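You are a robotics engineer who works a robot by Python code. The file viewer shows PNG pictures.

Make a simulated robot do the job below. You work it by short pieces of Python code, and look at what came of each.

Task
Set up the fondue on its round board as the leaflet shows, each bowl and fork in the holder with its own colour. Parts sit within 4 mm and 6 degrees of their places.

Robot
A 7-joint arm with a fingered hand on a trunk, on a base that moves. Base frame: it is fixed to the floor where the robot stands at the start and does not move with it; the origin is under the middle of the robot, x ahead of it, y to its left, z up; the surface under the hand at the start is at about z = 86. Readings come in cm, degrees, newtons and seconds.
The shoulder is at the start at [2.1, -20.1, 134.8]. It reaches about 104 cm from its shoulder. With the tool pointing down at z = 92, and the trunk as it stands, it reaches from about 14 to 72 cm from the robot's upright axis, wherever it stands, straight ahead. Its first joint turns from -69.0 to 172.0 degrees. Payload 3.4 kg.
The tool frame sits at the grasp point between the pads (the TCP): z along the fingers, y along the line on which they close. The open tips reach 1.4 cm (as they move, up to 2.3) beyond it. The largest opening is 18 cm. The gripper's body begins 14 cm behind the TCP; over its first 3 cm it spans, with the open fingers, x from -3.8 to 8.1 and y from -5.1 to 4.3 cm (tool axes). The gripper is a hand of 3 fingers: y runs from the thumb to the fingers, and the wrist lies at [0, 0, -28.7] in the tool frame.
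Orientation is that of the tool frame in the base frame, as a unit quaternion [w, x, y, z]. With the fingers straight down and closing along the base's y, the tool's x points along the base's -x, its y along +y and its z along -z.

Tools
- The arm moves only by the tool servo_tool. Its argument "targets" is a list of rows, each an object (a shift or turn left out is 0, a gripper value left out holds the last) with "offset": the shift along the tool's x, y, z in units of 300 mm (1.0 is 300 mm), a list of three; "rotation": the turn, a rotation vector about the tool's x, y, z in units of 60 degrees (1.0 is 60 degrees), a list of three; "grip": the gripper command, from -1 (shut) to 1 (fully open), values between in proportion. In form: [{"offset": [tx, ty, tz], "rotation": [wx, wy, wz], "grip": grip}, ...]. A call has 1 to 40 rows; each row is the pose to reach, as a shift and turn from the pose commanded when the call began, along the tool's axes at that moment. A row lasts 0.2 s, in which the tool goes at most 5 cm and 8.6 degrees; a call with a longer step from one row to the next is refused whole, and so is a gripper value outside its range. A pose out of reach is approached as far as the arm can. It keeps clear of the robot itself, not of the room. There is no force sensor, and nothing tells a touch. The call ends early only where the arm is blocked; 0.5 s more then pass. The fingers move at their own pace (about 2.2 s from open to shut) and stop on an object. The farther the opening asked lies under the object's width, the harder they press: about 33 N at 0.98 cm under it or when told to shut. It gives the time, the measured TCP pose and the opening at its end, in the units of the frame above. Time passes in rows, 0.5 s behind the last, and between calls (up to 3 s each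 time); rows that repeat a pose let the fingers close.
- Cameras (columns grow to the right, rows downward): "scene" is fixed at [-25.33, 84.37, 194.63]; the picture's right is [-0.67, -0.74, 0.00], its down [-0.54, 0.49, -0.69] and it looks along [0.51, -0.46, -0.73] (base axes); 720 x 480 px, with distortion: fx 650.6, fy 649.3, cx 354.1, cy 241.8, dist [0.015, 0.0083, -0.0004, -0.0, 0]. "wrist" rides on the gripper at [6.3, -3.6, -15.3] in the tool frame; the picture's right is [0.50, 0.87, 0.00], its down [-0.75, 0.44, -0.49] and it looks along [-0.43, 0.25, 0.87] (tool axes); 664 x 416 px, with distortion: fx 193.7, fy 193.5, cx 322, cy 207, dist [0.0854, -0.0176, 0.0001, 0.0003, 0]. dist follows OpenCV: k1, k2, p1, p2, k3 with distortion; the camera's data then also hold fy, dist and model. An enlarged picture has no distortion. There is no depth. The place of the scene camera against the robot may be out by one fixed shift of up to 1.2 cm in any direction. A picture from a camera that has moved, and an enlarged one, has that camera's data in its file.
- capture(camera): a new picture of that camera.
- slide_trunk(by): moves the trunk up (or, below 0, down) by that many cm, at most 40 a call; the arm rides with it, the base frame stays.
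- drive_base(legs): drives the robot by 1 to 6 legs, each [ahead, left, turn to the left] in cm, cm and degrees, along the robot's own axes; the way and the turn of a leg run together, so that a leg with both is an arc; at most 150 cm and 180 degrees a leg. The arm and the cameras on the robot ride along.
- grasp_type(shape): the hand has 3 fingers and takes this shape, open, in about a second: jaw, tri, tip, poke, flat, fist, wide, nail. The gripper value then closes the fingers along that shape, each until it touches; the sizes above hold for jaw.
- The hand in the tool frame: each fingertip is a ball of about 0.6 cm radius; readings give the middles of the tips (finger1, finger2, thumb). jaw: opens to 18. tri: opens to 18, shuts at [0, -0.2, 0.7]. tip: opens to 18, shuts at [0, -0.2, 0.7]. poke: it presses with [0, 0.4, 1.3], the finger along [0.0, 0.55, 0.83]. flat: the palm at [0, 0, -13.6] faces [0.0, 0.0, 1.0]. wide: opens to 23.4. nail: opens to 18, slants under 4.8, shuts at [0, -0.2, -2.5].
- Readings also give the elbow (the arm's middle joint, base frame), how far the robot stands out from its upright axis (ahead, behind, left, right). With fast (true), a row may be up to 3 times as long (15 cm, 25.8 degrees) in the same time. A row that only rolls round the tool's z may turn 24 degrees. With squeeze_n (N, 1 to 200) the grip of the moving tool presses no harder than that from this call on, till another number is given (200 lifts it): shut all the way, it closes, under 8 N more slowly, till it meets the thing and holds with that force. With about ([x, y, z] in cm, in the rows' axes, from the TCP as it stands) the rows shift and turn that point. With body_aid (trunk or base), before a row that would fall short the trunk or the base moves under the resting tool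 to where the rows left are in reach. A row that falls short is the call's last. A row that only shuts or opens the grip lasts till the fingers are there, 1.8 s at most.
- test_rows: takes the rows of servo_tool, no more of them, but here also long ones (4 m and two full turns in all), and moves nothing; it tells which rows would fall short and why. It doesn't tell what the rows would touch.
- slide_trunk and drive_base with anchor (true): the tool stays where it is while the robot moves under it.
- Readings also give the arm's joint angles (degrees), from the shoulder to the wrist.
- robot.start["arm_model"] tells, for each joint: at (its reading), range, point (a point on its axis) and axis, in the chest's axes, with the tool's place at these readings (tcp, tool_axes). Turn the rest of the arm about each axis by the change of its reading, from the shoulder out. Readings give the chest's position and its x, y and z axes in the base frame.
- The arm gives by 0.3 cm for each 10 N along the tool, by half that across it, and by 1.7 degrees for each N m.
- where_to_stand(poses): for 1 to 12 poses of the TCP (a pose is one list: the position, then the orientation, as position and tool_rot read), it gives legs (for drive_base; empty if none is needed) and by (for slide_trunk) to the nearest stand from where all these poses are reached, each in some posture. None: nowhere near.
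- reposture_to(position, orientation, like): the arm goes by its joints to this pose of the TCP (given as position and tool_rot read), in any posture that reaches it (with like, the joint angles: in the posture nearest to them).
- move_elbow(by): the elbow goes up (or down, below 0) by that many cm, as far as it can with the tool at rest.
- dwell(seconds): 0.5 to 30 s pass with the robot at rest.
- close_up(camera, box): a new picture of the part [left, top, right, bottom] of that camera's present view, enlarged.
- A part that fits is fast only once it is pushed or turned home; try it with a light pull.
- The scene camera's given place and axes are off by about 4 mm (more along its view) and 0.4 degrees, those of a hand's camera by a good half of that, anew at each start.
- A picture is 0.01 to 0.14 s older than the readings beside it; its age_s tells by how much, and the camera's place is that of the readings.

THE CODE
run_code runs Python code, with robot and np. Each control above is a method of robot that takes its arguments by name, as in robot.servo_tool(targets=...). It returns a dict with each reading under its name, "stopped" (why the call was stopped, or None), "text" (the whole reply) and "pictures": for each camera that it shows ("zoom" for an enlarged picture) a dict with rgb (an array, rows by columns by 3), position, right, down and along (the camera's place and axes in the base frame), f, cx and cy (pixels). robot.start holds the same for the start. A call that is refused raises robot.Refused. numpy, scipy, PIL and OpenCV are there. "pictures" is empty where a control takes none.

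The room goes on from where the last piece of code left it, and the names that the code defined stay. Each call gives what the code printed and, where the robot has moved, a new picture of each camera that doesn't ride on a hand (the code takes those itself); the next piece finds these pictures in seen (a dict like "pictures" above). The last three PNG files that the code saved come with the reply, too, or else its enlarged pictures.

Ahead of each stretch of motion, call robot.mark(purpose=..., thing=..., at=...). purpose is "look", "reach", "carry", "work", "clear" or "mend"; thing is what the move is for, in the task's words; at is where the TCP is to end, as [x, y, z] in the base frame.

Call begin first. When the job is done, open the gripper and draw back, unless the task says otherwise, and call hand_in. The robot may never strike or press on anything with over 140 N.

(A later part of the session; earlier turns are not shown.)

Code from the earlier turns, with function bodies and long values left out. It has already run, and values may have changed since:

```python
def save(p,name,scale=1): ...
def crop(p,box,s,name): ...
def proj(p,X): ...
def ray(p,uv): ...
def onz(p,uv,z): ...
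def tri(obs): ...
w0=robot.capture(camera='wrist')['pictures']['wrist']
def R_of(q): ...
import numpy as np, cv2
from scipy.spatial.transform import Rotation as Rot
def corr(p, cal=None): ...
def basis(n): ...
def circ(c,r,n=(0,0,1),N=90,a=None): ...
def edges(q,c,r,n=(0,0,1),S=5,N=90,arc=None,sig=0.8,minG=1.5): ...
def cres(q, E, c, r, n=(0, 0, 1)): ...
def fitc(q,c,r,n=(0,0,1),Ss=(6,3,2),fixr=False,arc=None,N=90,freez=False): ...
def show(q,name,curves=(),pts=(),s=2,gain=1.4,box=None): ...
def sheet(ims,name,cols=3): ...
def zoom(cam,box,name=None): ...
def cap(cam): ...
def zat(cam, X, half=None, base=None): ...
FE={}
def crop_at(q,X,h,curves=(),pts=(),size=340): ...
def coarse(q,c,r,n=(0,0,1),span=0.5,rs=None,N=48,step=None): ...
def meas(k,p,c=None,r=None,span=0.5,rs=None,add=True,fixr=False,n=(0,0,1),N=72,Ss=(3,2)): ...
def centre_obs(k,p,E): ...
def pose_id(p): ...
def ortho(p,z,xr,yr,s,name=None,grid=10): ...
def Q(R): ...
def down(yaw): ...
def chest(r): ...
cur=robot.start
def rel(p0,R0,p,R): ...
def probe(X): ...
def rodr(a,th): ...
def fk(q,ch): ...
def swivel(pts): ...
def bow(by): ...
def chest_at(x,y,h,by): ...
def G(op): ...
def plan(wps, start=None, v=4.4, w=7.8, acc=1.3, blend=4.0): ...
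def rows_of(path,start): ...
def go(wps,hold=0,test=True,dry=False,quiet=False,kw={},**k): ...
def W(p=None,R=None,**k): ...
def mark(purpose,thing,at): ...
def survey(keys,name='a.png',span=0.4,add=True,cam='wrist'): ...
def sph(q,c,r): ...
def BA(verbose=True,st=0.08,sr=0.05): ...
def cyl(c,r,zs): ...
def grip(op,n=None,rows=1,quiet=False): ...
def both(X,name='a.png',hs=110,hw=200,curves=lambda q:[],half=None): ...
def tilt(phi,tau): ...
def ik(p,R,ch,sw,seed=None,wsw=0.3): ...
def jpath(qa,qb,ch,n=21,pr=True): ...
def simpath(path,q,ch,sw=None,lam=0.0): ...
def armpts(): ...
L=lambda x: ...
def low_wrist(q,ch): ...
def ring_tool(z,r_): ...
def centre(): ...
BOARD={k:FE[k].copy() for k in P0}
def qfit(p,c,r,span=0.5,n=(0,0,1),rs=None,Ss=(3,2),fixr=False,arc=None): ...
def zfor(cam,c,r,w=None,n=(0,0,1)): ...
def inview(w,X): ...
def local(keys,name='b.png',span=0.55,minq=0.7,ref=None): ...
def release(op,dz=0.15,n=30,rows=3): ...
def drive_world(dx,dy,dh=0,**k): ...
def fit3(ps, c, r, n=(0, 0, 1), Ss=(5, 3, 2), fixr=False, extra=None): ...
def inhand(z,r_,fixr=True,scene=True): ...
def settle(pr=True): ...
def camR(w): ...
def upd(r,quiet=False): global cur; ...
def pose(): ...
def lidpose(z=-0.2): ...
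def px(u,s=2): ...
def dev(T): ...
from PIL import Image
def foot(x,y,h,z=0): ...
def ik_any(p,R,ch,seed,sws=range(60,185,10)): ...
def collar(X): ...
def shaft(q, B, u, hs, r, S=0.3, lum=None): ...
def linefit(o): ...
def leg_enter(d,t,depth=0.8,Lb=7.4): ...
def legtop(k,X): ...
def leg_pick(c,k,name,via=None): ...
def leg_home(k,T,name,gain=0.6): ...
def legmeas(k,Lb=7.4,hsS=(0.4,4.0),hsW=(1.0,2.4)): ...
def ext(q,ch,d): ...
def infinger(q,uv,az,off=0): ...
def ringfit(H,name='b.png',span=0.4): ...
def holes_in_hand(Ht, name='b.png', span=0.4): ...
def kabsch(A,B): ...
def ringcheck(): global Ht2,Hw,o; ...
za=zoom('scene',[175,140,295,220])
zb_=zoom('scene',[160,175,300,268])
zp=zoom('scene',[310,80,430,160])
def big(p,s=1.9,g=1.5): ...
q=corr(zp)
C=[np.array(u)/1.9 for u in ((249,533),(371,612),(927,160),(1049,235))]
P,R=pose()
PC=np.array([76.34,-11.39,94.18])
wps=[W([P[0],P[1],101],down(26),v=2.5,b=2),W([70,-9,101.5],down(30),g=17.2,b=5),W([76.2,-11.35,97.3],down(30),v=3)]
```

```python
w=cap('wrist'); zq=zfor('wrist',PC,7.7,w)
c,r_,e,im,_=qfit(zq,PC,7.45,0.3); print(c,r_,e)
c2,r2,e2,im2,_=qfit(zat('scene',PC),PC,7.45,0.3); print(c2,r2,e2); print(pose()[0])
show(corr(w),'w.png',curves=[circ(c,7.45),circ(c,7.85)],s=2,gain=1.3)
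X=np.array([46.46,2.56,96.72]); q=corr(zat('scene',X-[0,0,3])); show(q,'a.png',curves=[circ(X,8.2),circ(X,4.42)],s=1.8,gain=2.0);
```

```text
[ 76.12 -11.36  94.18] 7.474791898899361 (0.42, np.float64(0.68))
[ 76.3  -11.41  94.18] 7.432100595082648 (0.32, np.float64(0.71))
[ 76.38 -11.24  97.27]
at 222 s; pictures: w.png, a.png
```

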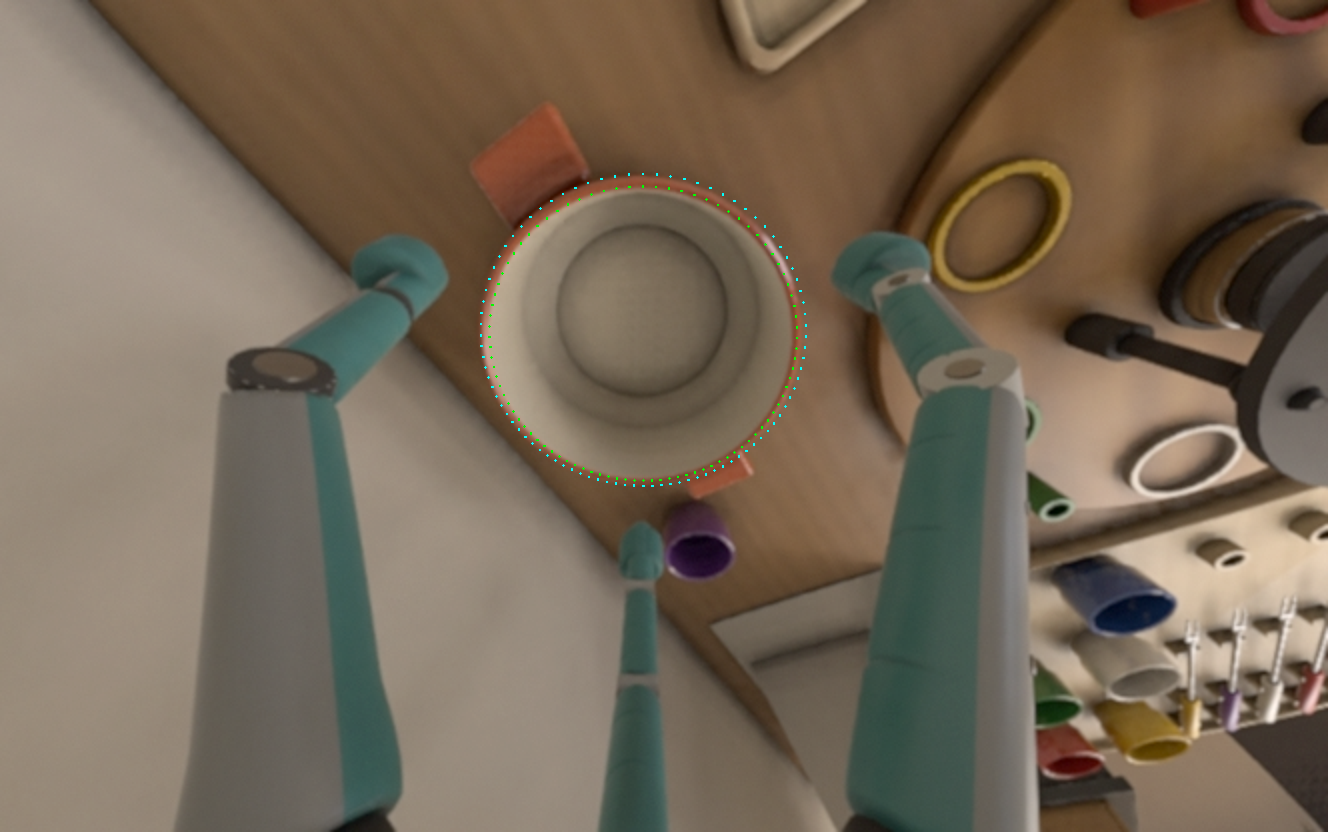

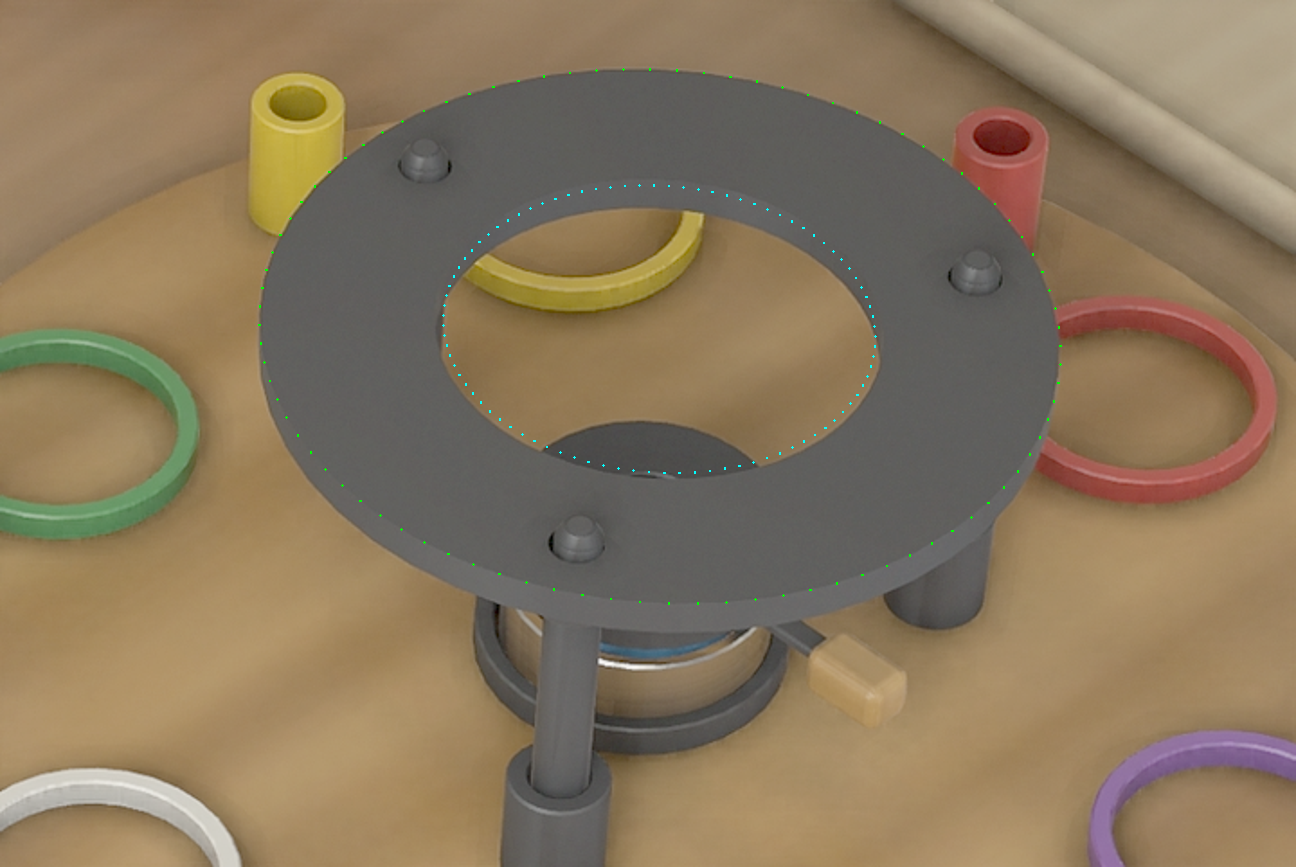

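```python
r=go([W([76.14,-11.36,92.9],down(30),v=1.6)])
r=grip(14.6,28)
P,R=pose(); off0,n0=inhand(94.18-P[2],7.46,scene=False)
mark('carry','pot',[46.46,2.56,103.6])
r=go([W(P+[0,0,2.2],v=0.7)],acc=0.5)
off1,n1=inhand(off0[2],7.46,scene=False)
save(zat('scene',[76,-11,92]),'a.png')
```

```text
t 223.0 stop None P [ 76.06 -11.39  93.07] (read [76.07, -11.43, 93.12] ) z [0.003, -0.004, -1.0] yaw 30.24 open 17.42 
  q [-54.1, 137.2, 8.1, 40.1, -28.7, 75.7, 45.7] elbow [39.82, -7.13, 128.18] base [-0.95, 30.22, 13.3] trunk -27.3
t 224.2 stop None P [ 76.18 -11.53  93.17] (read [76.17, -11.55, 93.1] ) z [-0.0, 0.003, -1.0] yaw 29.98 open 15.44 
  q [-54.6, 137.1, 8.2, 39.3, -28.2, 76.3, 45.3] elbow [40.15, -6.89, 128.22] base [-0.95, 30.21, 13.3] trunk -27.3
  tips [[6.74, 3.87, 0.96], [-7.02, 4.09, 0.97], [-0.04, -8.0, 0.82]]
fit3 [ 76.26 -11.35  94.15] 7.46 tilt deg [-0.11  0.09] scene shift [] rms [0.05]
   in hand [0.08 0.18 0.97] [[6.74, 3.87, 0.96], [-7.02, 4.09, 0.97], [-0.04, -8.0, 0.82]] 15.44
t 225.4 stop None P [ 76.2  -11.48  95.21] (read [76.07, -11.59, 95.23] ) z [0.0, -0.0, -1.0] yaw 30.14 open 15.42 
  q [-52.3, 137.6, 7.5, 39.3, -28.7, 78.1, 45.4] elbow [39.76, -6.81, 128.9] base [-0.95, 30.22, 13.3] trunk -27.3
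fit3 [ 76.19 -11.24  96.1 ] 7.46 tilt deg [-0.3   0.36] scene shift [] rms [0.06]
   in hand [-0.01  0.24  0.89] [[6.73, 4.03, 1.02], [-6.95, 4.19, 0.91], [-0.01, -7.95, 0.82]] 15.42
at 225 s; pictures: scene, a.png
```

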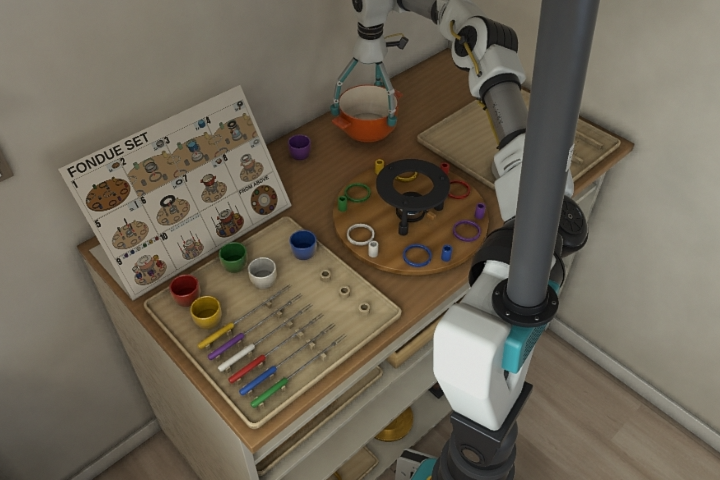

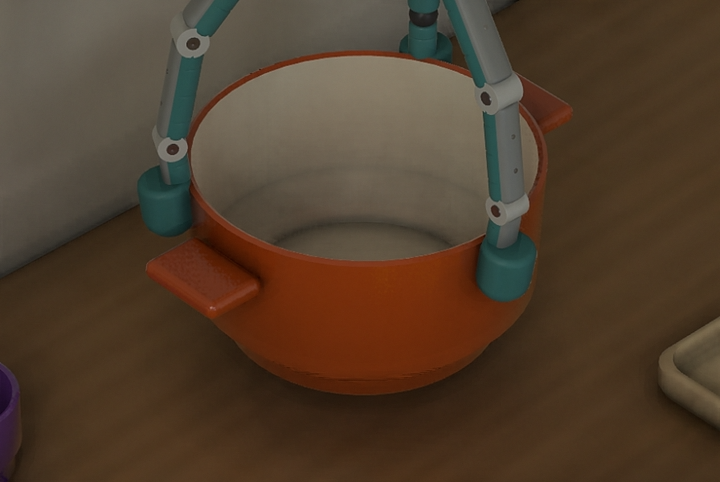

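```python
P,R=pose(); Tg=np.array([46.46,2.56,96.72+8.08])-off1
wps=[W([75,-10.8,99.5],down(30.1),v=2,b=3),W([63,-5,106.2],v=2.8,b=5),W(Tg+[0,0,2.0],v=2.8,b=1.5),W(Tg+[0,0,0.9],v=1)]
r=go(wps,acc=0.6)
off2,n2=inhand(off1[2],7.46,scene=True)
o=local(['hr','hb','hy','hp','rr','rp'],name='b.png')
print('pot',pose()[0]+off2-o)
X=pose()[0]+off2-o; q=corr(zat('scene',X-[0,0,5])); show(q,'a.png',curves=[circ(X,7.46),circ(np.r_[46.46,2.56,96.72],8.2)],s=1.8,gain=1.6);
```

```text
t 229.6 stop None P [ 46.4    2.39 105.28] (read [46.39, 2.49, 105.23] ) z [0.0, 0.01, -1.0] yaw 30.07 open 15.41 
  q [10.4, 133.7, -9.0, 112.8, -49.2, 72.4, 84.3] elbow [16.12, -15.27, 142.64] base [-0.95, 30.22, 13.3] trunk -27.3
fit3 [ 45.86   2.62 106.15] 7.46 tilt deg [-0.6  -1.95] scene shift [array([0.03, 0.21, 0.33])] rms [0.7, 0.69]
   in hand [-0.54  0.23  0.87] [[7.13, 4.36, 0.89], [-6.9, 3.61, 1.04], [0.04, -7.6, 0.88]] 15.41
   hr [ 0.03 -0.16  0.  ] 0.643 0.12 1.0 True
   hb [-0.04 -0.12  0.  ] 0.687 0.42 0.49 False
   hy [ 0.03 -0.12  0.  ] 0.642 0.25 0.92 True
   rr [ 0.01 -0.16  0.  ] 2.643 0.3 0.75 True
   rp [-0.06 -0.17  0.  ] 2.681 0.4 0.72 True
local offset [-0.01 -0.14  0.08] rms 0.015 ['hr', 'hy', 'rr', 'rp']
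pot [ 45.87   2.76 106.06]
at 230 s; pictures: scene, b.png, a.png
```

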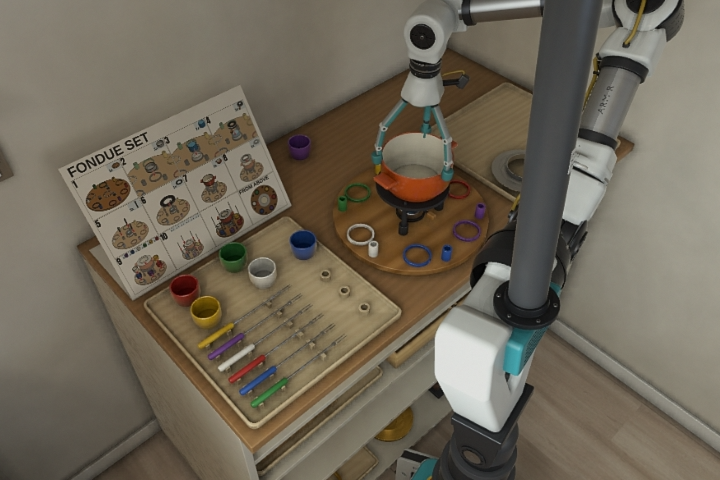

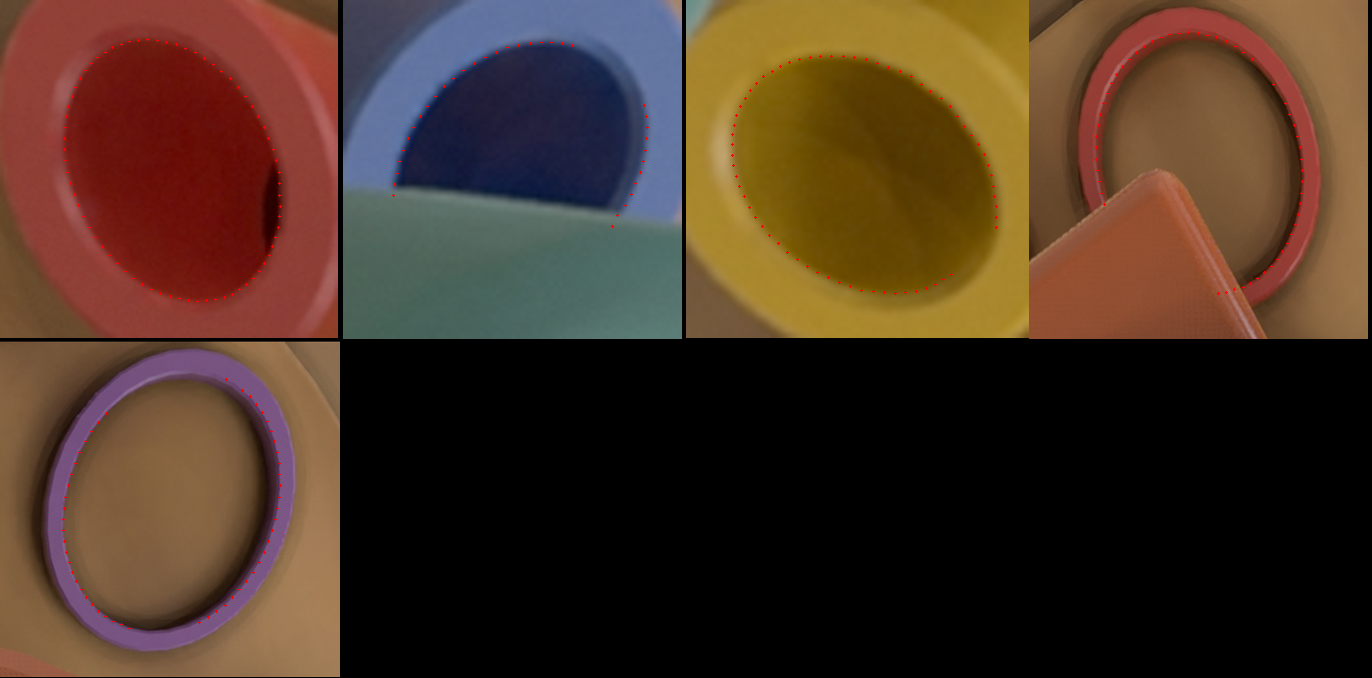

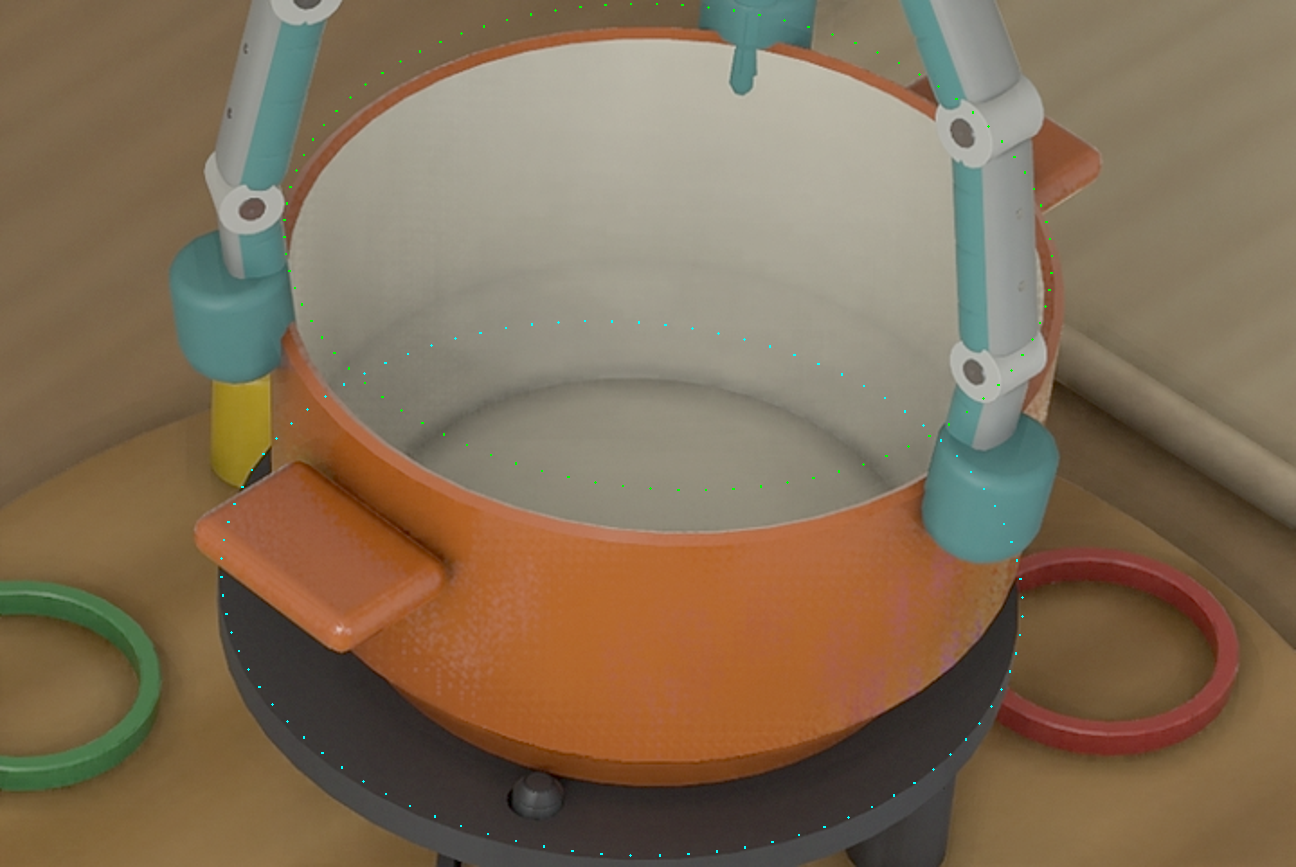

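```python
P,R=pose(); w=cap('wrist')
for zg in (104.8,105.2):
    cc=np.array([46.0,2.7,zg]); c_,rr,n_=fit3([zfor('wrist',cc,8.5,w),zat('scene',cc)],cc,7.46,fixr=True)
c_,rr,n_=fit3([zfor('wrist',c_,8.5,w)],c_,7.46,n=n_,fixr=True)
print(c_-o,c_-P)
q=corr(zfor('wrist',c_,11,w)); show(q,'b.png',curves=[circ(c_,7.46,n_)],s=2,gain=1.2)
q=corr(zat('scene',c_-[0,0,5])); show(q,'a.png',curves=[circ(c_-o,7.46,n_),circ(c_-o-8.08*n_,5.6,n_)],s=1.8,gain=1.6);
```

```text
fit3 [ 45.94   2.58 105.02] 7.46 tilt deg [-0.28  0.99] scene shift [array([-0.03,  0.  , -0.07])] rms [0.09, 0.21]
fit3 [ 45.88   2.2  105.39] 7.46 tilt deg [-0.39  0.95] scene shift [array([ 0.18,  0.24, -0.6 ])] rms [0.53, 0.22]
fit3 [ 45.96   2.57 105.57] 7.46 tilt deg [0.9  2.99] scene shift [] rms [0.31]
[ 45.97   2.71 105.48] [-0.44  0.18  0.29]
at 230 s; pictures: b.png, a.png
```

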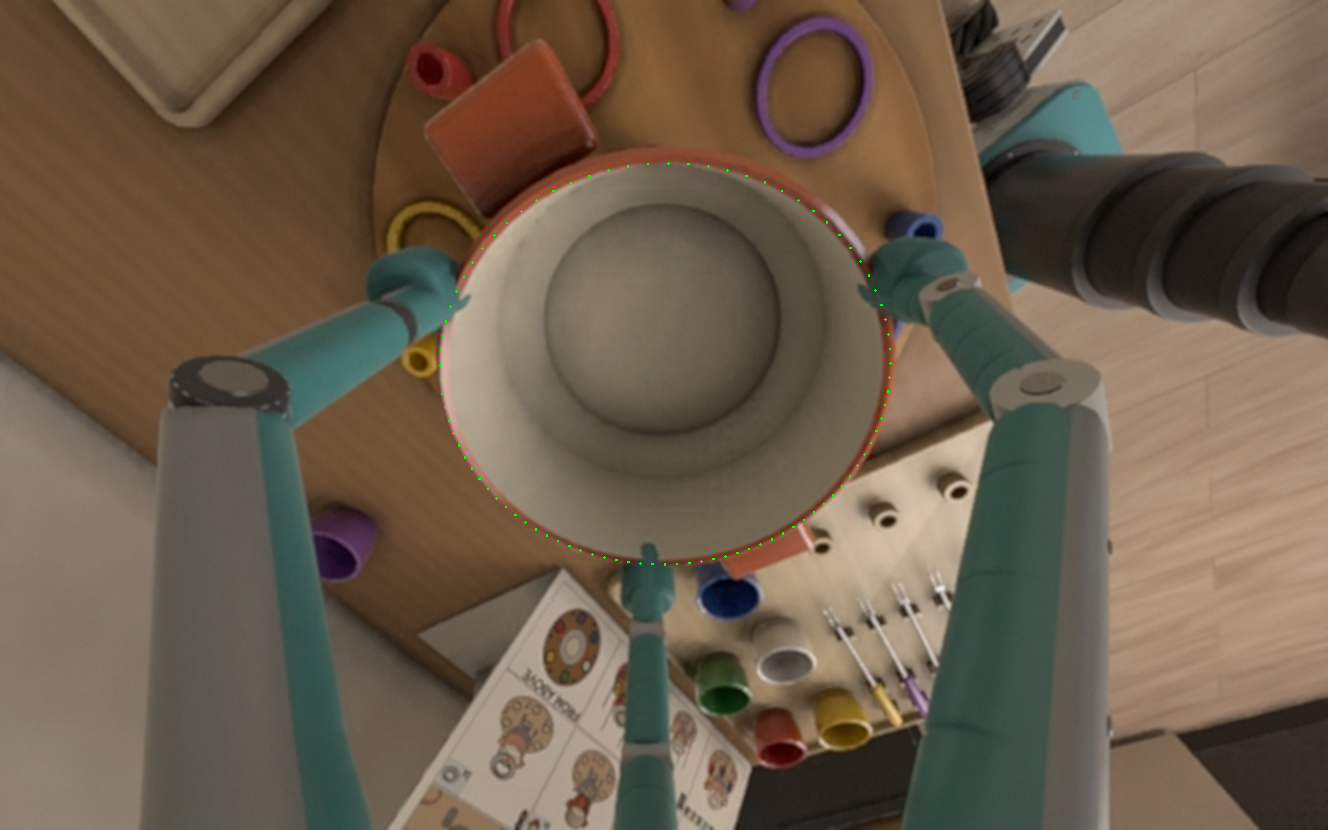

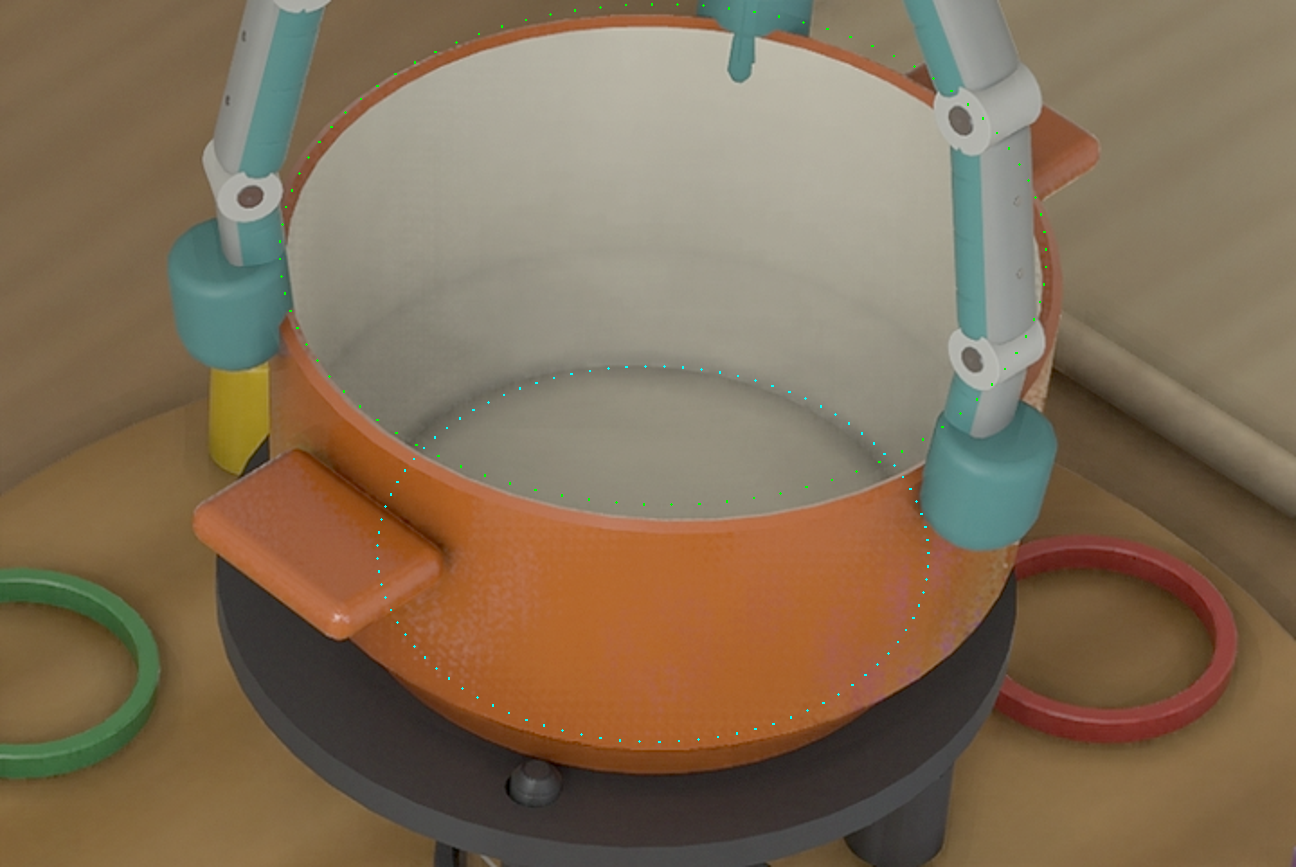

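```python
def potfit(cg,n=(0,0,1),r=7.46):
    w=cap('wrist'); best=None
    ps=[zfor('wrist',cg,r*1.14,w),zat('scene',cg)]
    c_,rr,n_=fit3(ps,np.array(cg,float),r,n=n,fixr=True); return c_,n_,ps
P,R=pose()
r=go([W(P+[0.48,-0.05,0.1],v=0.25)],acc=0.3)
print(cur['fingertips'])
c_,n_,ps=potfit(np.array([46.42,2.53,105.05])+(pose()[0]-P-[0.48,-0.05,0.1])*0.5)
o=local(['hr','hy','rr','rp'],name=None); print('pot',c_-o,'foot',c_-o-8.08*n_)
q=corr(zat('scene',c_-[0,0,5])); show(q,'a.png',curves=[circ(c_-o,7.46,n_),circ(np.r_[46.46,2.56,96.72],8.2)],s=1.8,gain=1.6);
```

```text
t 230.5 stop None P [ 46.77   2.46 105.12] (read [46.74, 2.42, 105.12] ) z [-0.005, 0.014, -1.0] yaw 30.14 open 15.41 
  q [9.5, 133.5, -8.6, 111.9, -48.9, 72.7, 83.7] elbow [16.66, -15.33, 142.92] base [-0.96, 30.22, 13.3] trunk -27.3
[[7.19, 4.17, 0.79], [-6.93, 3.68, 1.0], [0.04, -7.6, 0.88]]
fit3 [ 46.25   2.67 104.85] 7.46 tilt deg [-0.05  0.82] scene shift [array([ 0.33, -0.48, -0.36])] rms [0.11, 0.16]
   hr [-0.02 -0.02  0.  ] 0.641 0.15 1.0 True
   hy [-0.04 -0.05  0.  ] 0.638 0.2 0.97 True
   rr [-0.01 -0.02  0.  ] 2.631 0.33 0.74 True
   rp [-0.02 -0.06  0.  ] 2.67 0.42 0.75 True
local offset [-0.01 -0.04 -0.04] rms 0.007 ['hr', 'hy', 'rr', 'rp']
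pot [ 46.26   2.71 104.89] foot [46.27  2.6  96.81]
at 231 s; pictures: scene, a.png
```

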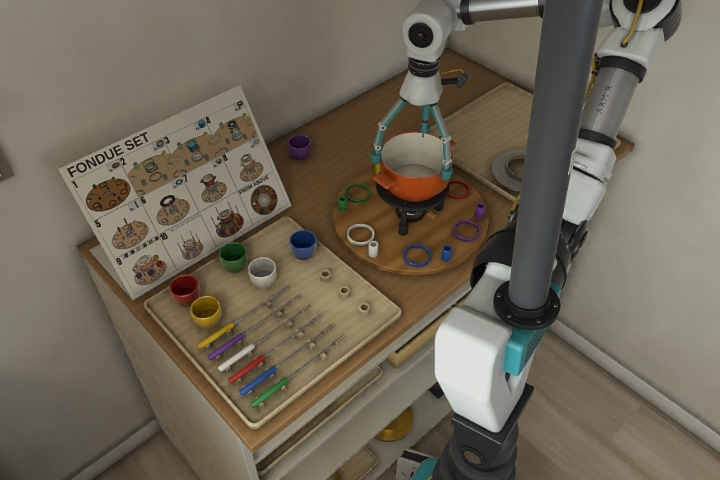

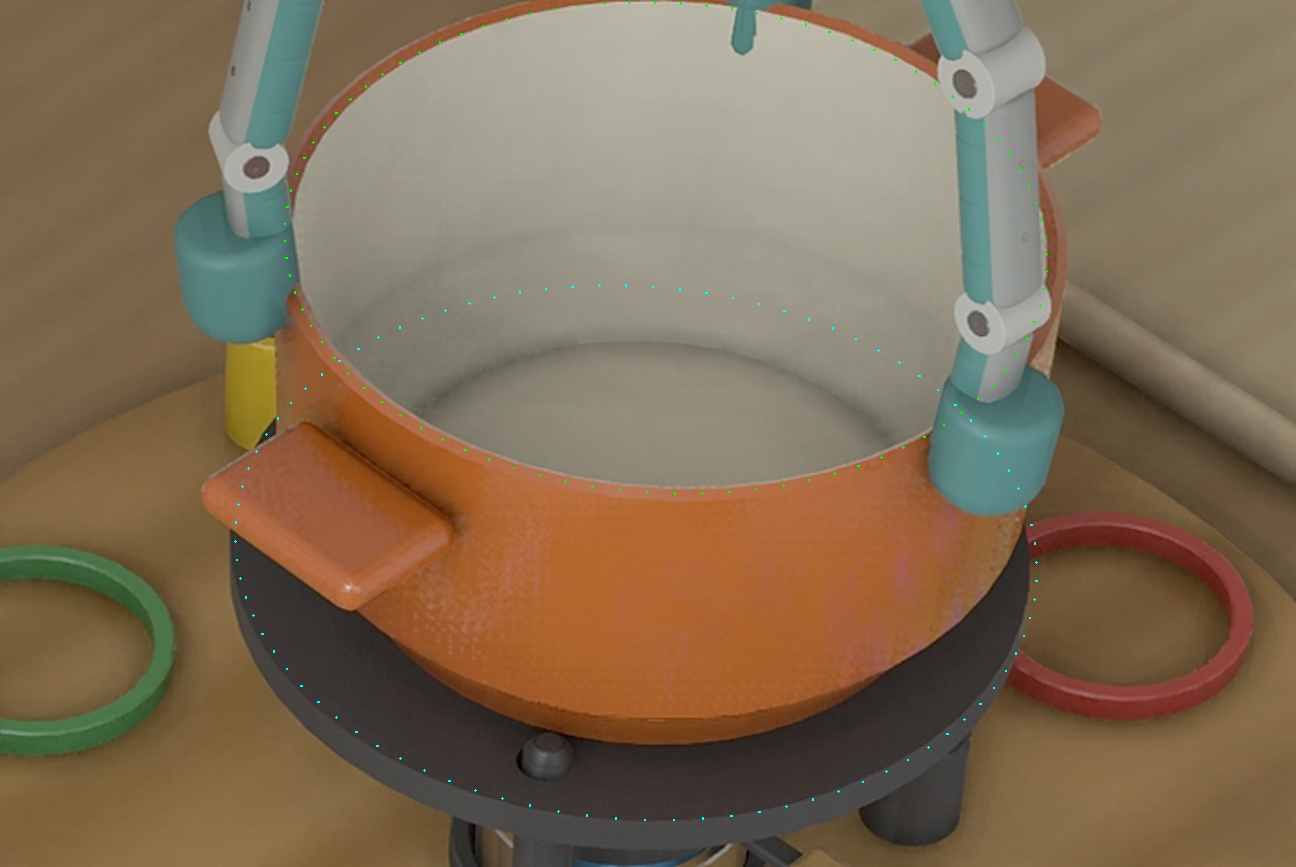

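```python
def ringpos():
    X=np.array([46.46,2.56,96.72]); p=zat('scene',X-[0,0,1]); q=corr(p)
    S=BOARD['s2'][:3]; c,r_,e,im,_=qfit(p,np.r_[S[:2],96.72],0.555,0.3); print('  hole s2',c[:2]-S[:2],round(r_,3),e); return im
ringpos()
P,R=pose()
r=go([W(P+[0,0,0.45],v=0.3,b=0.1),W(P+[0.1,-0.03,0.65],v=0.25)],acc=0.3)
print(cur['fingertips'])
c_,n_,ps=potfit(np.array([46.4,2.6,105.25]))
o=local(['hr','hy','rr','rp'],name=None); print('pot',c_-o,'foot',c_-o-8.08*n_); ringpos()
q=corr(zat('scene',c_-[0,0,4])); show(q,'a.png',curves=[circ(c_-o,7.46,n_),circ(np.r_[46.46,2.56,96.72],8.2)],s=1.8,gain=1.6);
```

```text
hole s2 [0.17 0.  ] 0.585 (0.54, np.float64(0.58))
t 231.7 stop None P [ 46.95   2.38 105.61] (read [46.97, 2.35, 105.7] ) z [0.001, 0.004, -1.0] yaw 30.04 open 15.4 
  q [9.7, 134.1, -8.4, 111.7, -48.9, 73.0, 83.8] elbow [16.6, -14.96, 142.98] base [-0.95, 30.22, 13.3] trunk -27.3
[[7.08, 4.27, 0.93], [-6.84, 3.61, 1.09], [0.04, -7.6, 0.88]]
fit3 [ 46.46   2.61 105.3 ] 7.46 tilt deg [-0.59  1.78] scene shift [array([ 0.47, -0.59, -0.55])] rms [0.15, 0.14]
   hr [-0.03 -0.02  0.  ] 0.642 0.15 1.0 True
   hy [-0.02 -0.01  0.  ] 0.637 0.13 0.76 True
   rr [-0.03 -0.01  0.  ] 2.637 0.27 0.72 True
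   rp [-0.07 -0.03  0.  ] 2.676 0.4 0.74 True
local offset [-0.04 -0.01  0.04] rms 0.009 ['hr', 'hy', 'rr', 'rp']
pot [ 46.51   2.63 105.25] foot [46.59  2.38 97.18]
  hole s2 [ 0.13 -0.07] 0.581 (0.56, np.float64(0.64))
at 232 s; pictures: scene, a.png
```

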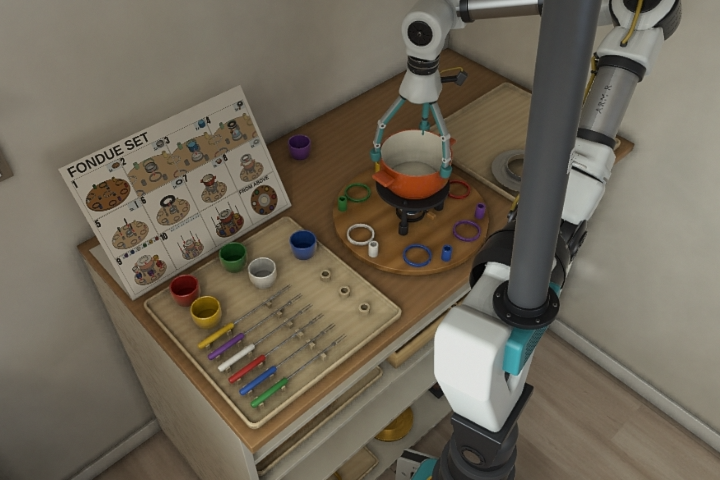

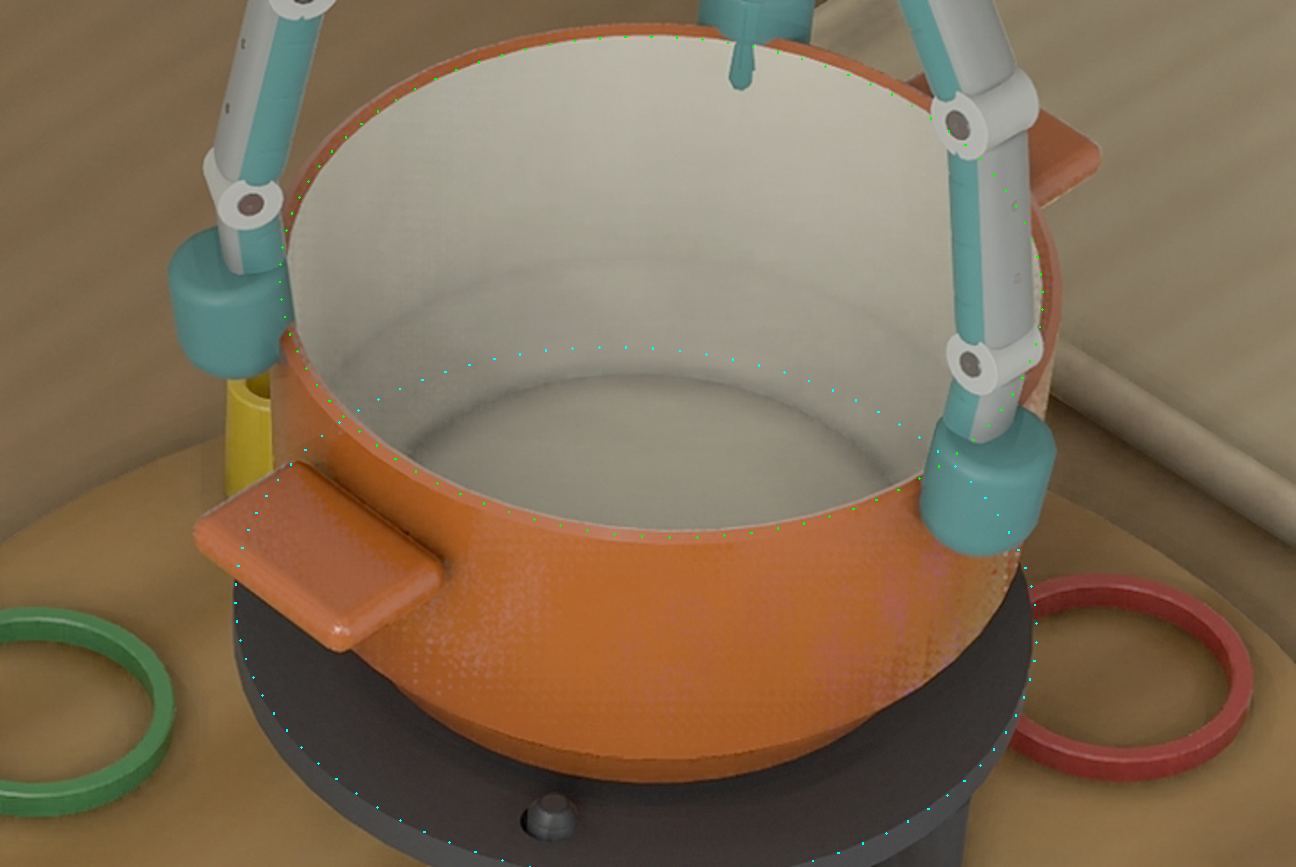

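```python
def level_to(c_,n_,tgt,gain=1.0):
    P,R=pose(); ax=np.cross(n_,[0,0,1.]); dR=Rot.from_rotvec(ax*gain); return np.array(tgt)+dR.apply(P-c_),dR*R
P2,R2=level_to(c_,n_,np.array([46.5,2.55,105.1])+o,0.85)
r=go([W(P2,R2,v=0.25,b=0.05),W(P2-[0,0,0.5],v=0.25)],acc=0.3)
c_,n_,ps=potfit(np.array([46.5,2.55,104.8]))
o=local(['hr','hy','rr','rp'],name=None); print('pot',c_-o,'foot',c_-o-8.08*n_); ringpos()
def handles(c,az,z):
    out=[]
    for s in (1,-1):
        a=np.radians(az); u=s*np.array([np.cos(a),np.sin(a),0]); v=np.array([-u[1],u[0],0]); K=[7.6*u+2*v,10.65*u+2*v,10.65*u-2*v,7.6*u-2*v]
        out.append(np.r_[c[:2],z]+np.concatenate([np.linspace(K[i],K[i+1],25) for i in range(3)]))
    return out
q=corr(zat('scene',c_-[0,0,4])); show(q,'a.png',curves=[circ(c_-o,7.46,n_),circ(np.r_[46.46,2.56,96.72],8.2)]+handles(c_-o,90.85,103.25),s=1.8,gain=1.6);
```

```text
t 233.6 stop None P [ 46.92   2.24 105.14] (read [46.95, 2.33, 105.23] ) z [-0.006, 0.03, -1.0] yaw 29.96 open 15.41 
  q [9.8, 132.7, -9.1, 111.2, -48.7, 72.9, 83.0] elbow [16.74, -15.41, 142.41] base [-0.95, 30.22, 13.3] trunk -27.3
fit3 [ 46.42   2.43 104.94] 7.46 tilt deg [-0.07  0.17] scene shift [array([ 0.04,  0.04, -0.02])] rms [0.71, 0.82]
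   hr [-0.08 -0.07  0.  ] 0.642 0.14 1.0 True
   hy [-0.05 -0.07  0.  ] 0.64 0.21 0.97 True
   rr [-0.07 -0.06  0.  ] 2.637 0.3 0.75 True
   rp [-0.1  -0.07  0.  ] 2.673 0.38 0.72 True
local offset [-0.08 -0.06  0.03] rms 0.006 ['hr', 'hy', 'rr', 'rp']
pot [ 46.5    2.49 104.91] foot [46.51  2.47 96.83]
  hole s2 [0.14 0.08] 0.536 (0.42, np.float64(0.69))
at 234 s; pictures: scene, a.png
```

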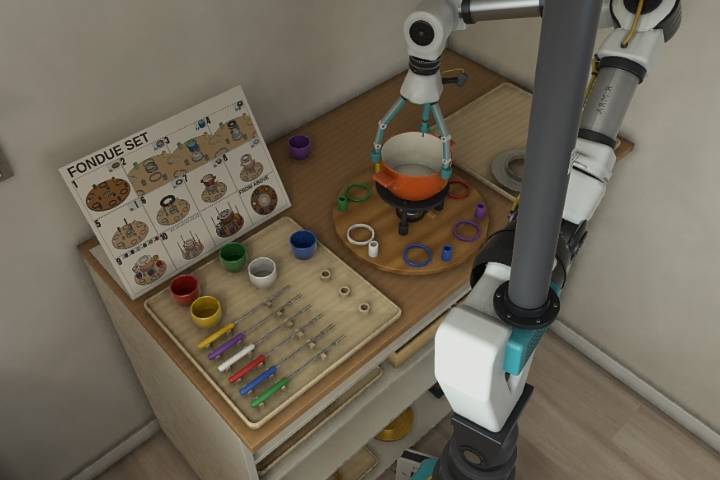

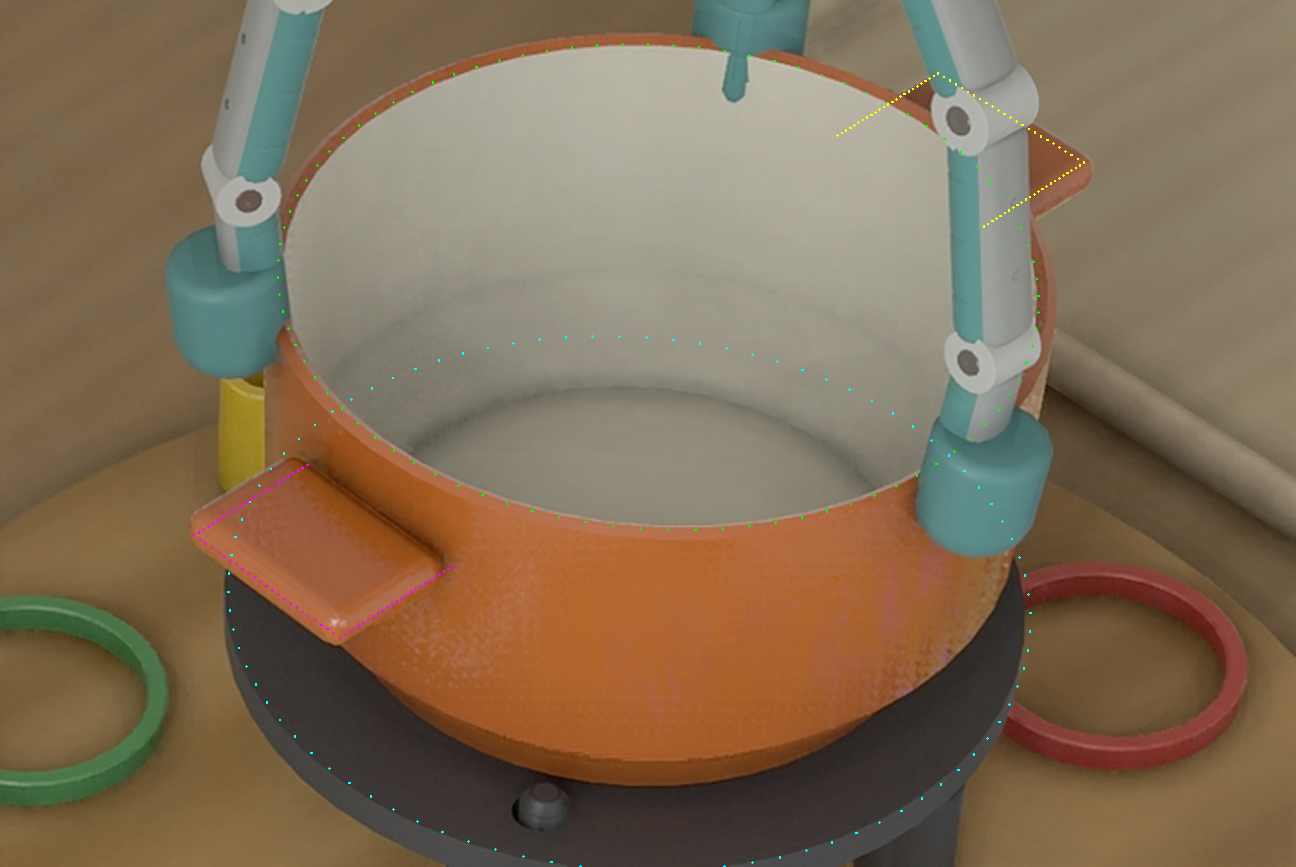

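```python
P,R=pose(); mark('clear','pot',[P[0],P[1],109])
r=release(17.6,dz=0.0)
GC=FE['guard'][:3]
zg_=zat('scene',GC); q=corr(zg_)
show(q,'a.png',curves=[circ(GC,4.51),circ(GC-[0,0,1.2],8.25),circ(np.r_[GC[:2],86.6],7.2)],s=1.8,gain=1.6)
for nm in ('zb','zc','zd','ze','zf','zg','zt'):
    p=globals()[nm]; u=proj(corr(p),GC)[0]; print(nm,p['position'],p['f'],u,p['rgb'].shape)
q=corr(w0); print(q['position'],proj(q,GC))
c_,n_,ps=potfit(np.array([46.5,2.5,104.8])); print(c_)
```

```text
t 235.1 stop None P [ 46.9    2.25 104.91] (read [46.82, 2.21, 104.93] ) z [-0.01, 0.026, -1.0] yaw 30.06 open 17.64 
  q [9.3, 132.8, -9.0, 111.2, -48.7, 72.8, 83.0] elbow [16.61, -15.53, 142.23] base [-0.95, 30.22, 13.3] trunk -27.3
zb [-25.33  84.37 194.63] 2409.3 [788.23  58.79] (482, 720, 3)
zc [-25.33  84.37 194.63] 2611.8 [303.91 304.32] (482, 720, 3)
zd [-25.33  84.37 194.63] 3137.2 [1013.91  558.3 ] (482, 720, 3)
ze [-25.33  84.37 194.63] 2161.3 [1192.05 -346.53] (482, 720, 3)
zf [ 33.36 -43.05 115.76] 733.0 [392.12 -79.81] (415, 664, 3)
Traceback (most recent call last):
  File "code140", line 7, in <module>
    p=globals()[nm]; u=proj(corr(p),GC)[0]; print(nm,p['position'],p['f'],u,p['rgb'].shape)
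                            ~~~~^^^
TypeError: 'float' object is not subscriptable
at 235 s; pictures: scene, a.png
```

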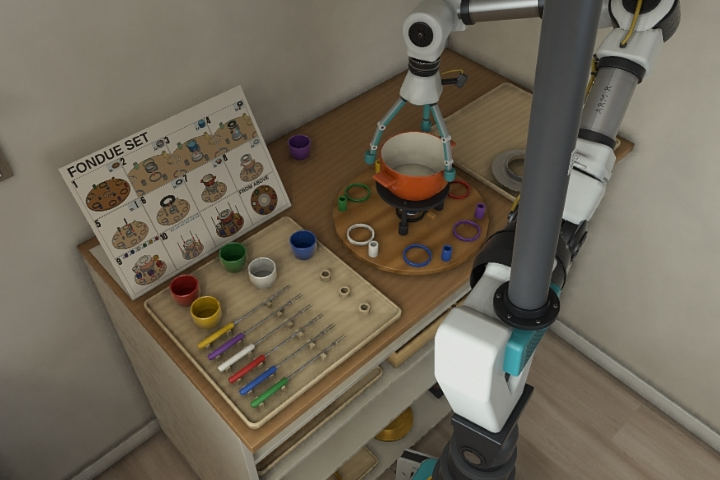

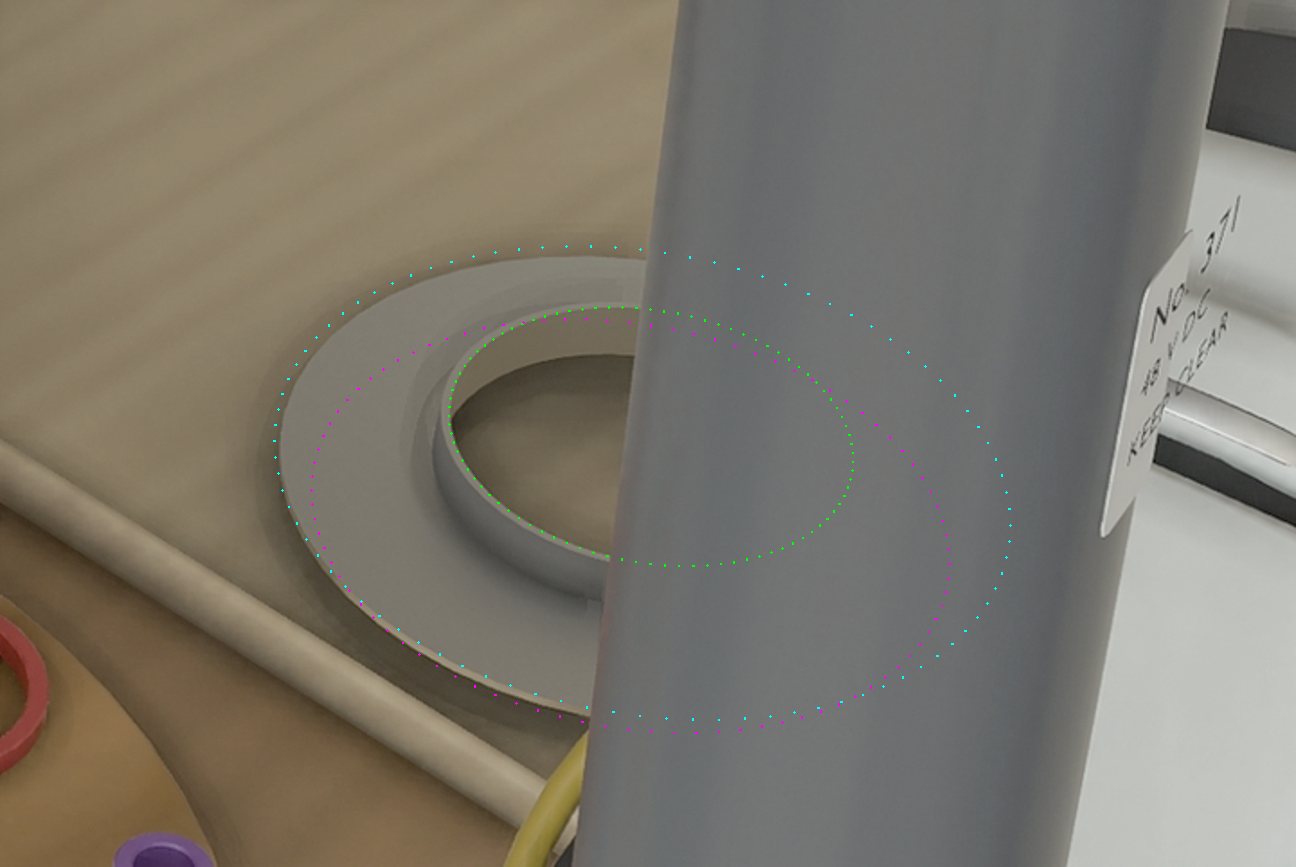

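```python
P,R=pose(); mark('reach','splash guard',[38.0,-28.9,89.2])
wps=[W([P[0]-0.3,P[1]+0.2,109.5],down(30),v=2.5,b=2),W([41.5,-18.5,109.5],down(20),b=5),W([38.0,-28.9,99],down(15),g=11.2,b=4),W([38.0,-28.9,93],v=2.5)]
qq=np.array(cur['joint angles']); o_=simpath(plan(wps),qq,chest(cur)); print(len(o_),o_[-1][0],o_[-1][2])
r=go(wps)
w=cap('wrist'); zq=zfor('wrist',GC,8.3,w)
c,r_,e,im,_=qfit(zq,GC,4.51,0.3); print(c,r_,e)
show(corr(zq),'w.png',curves=[circ(c,4.51),circ(c,4.76),circ(np.r_[c[:2],87.8],8.08)],s=2,gain=1.0);
```

```text
15 [ 47.68 125.14 -66.84  94.09 -64.59  71.01  58.76] 118.04311750257447
t 238.6 stop None P [ 37.86 -28.98  92.83] (read [37.83, -28.86, 92.89] ) z [0.005, 0.001, -1.0] yaw 14.89 open 11.31 
  q [50.1, 125.7, -67.2, 96.1, -66.2, 71.9, 60.6] elbow [3.32, -23.33, 131.7] base [-0.95, 30.22, 13.3] trunk -27.3
[ 37.95 -29.04  89.16] 4.468335716212476 (0.16, np.float64(0.93))
at 239 s; pictures: scene, w.png
```

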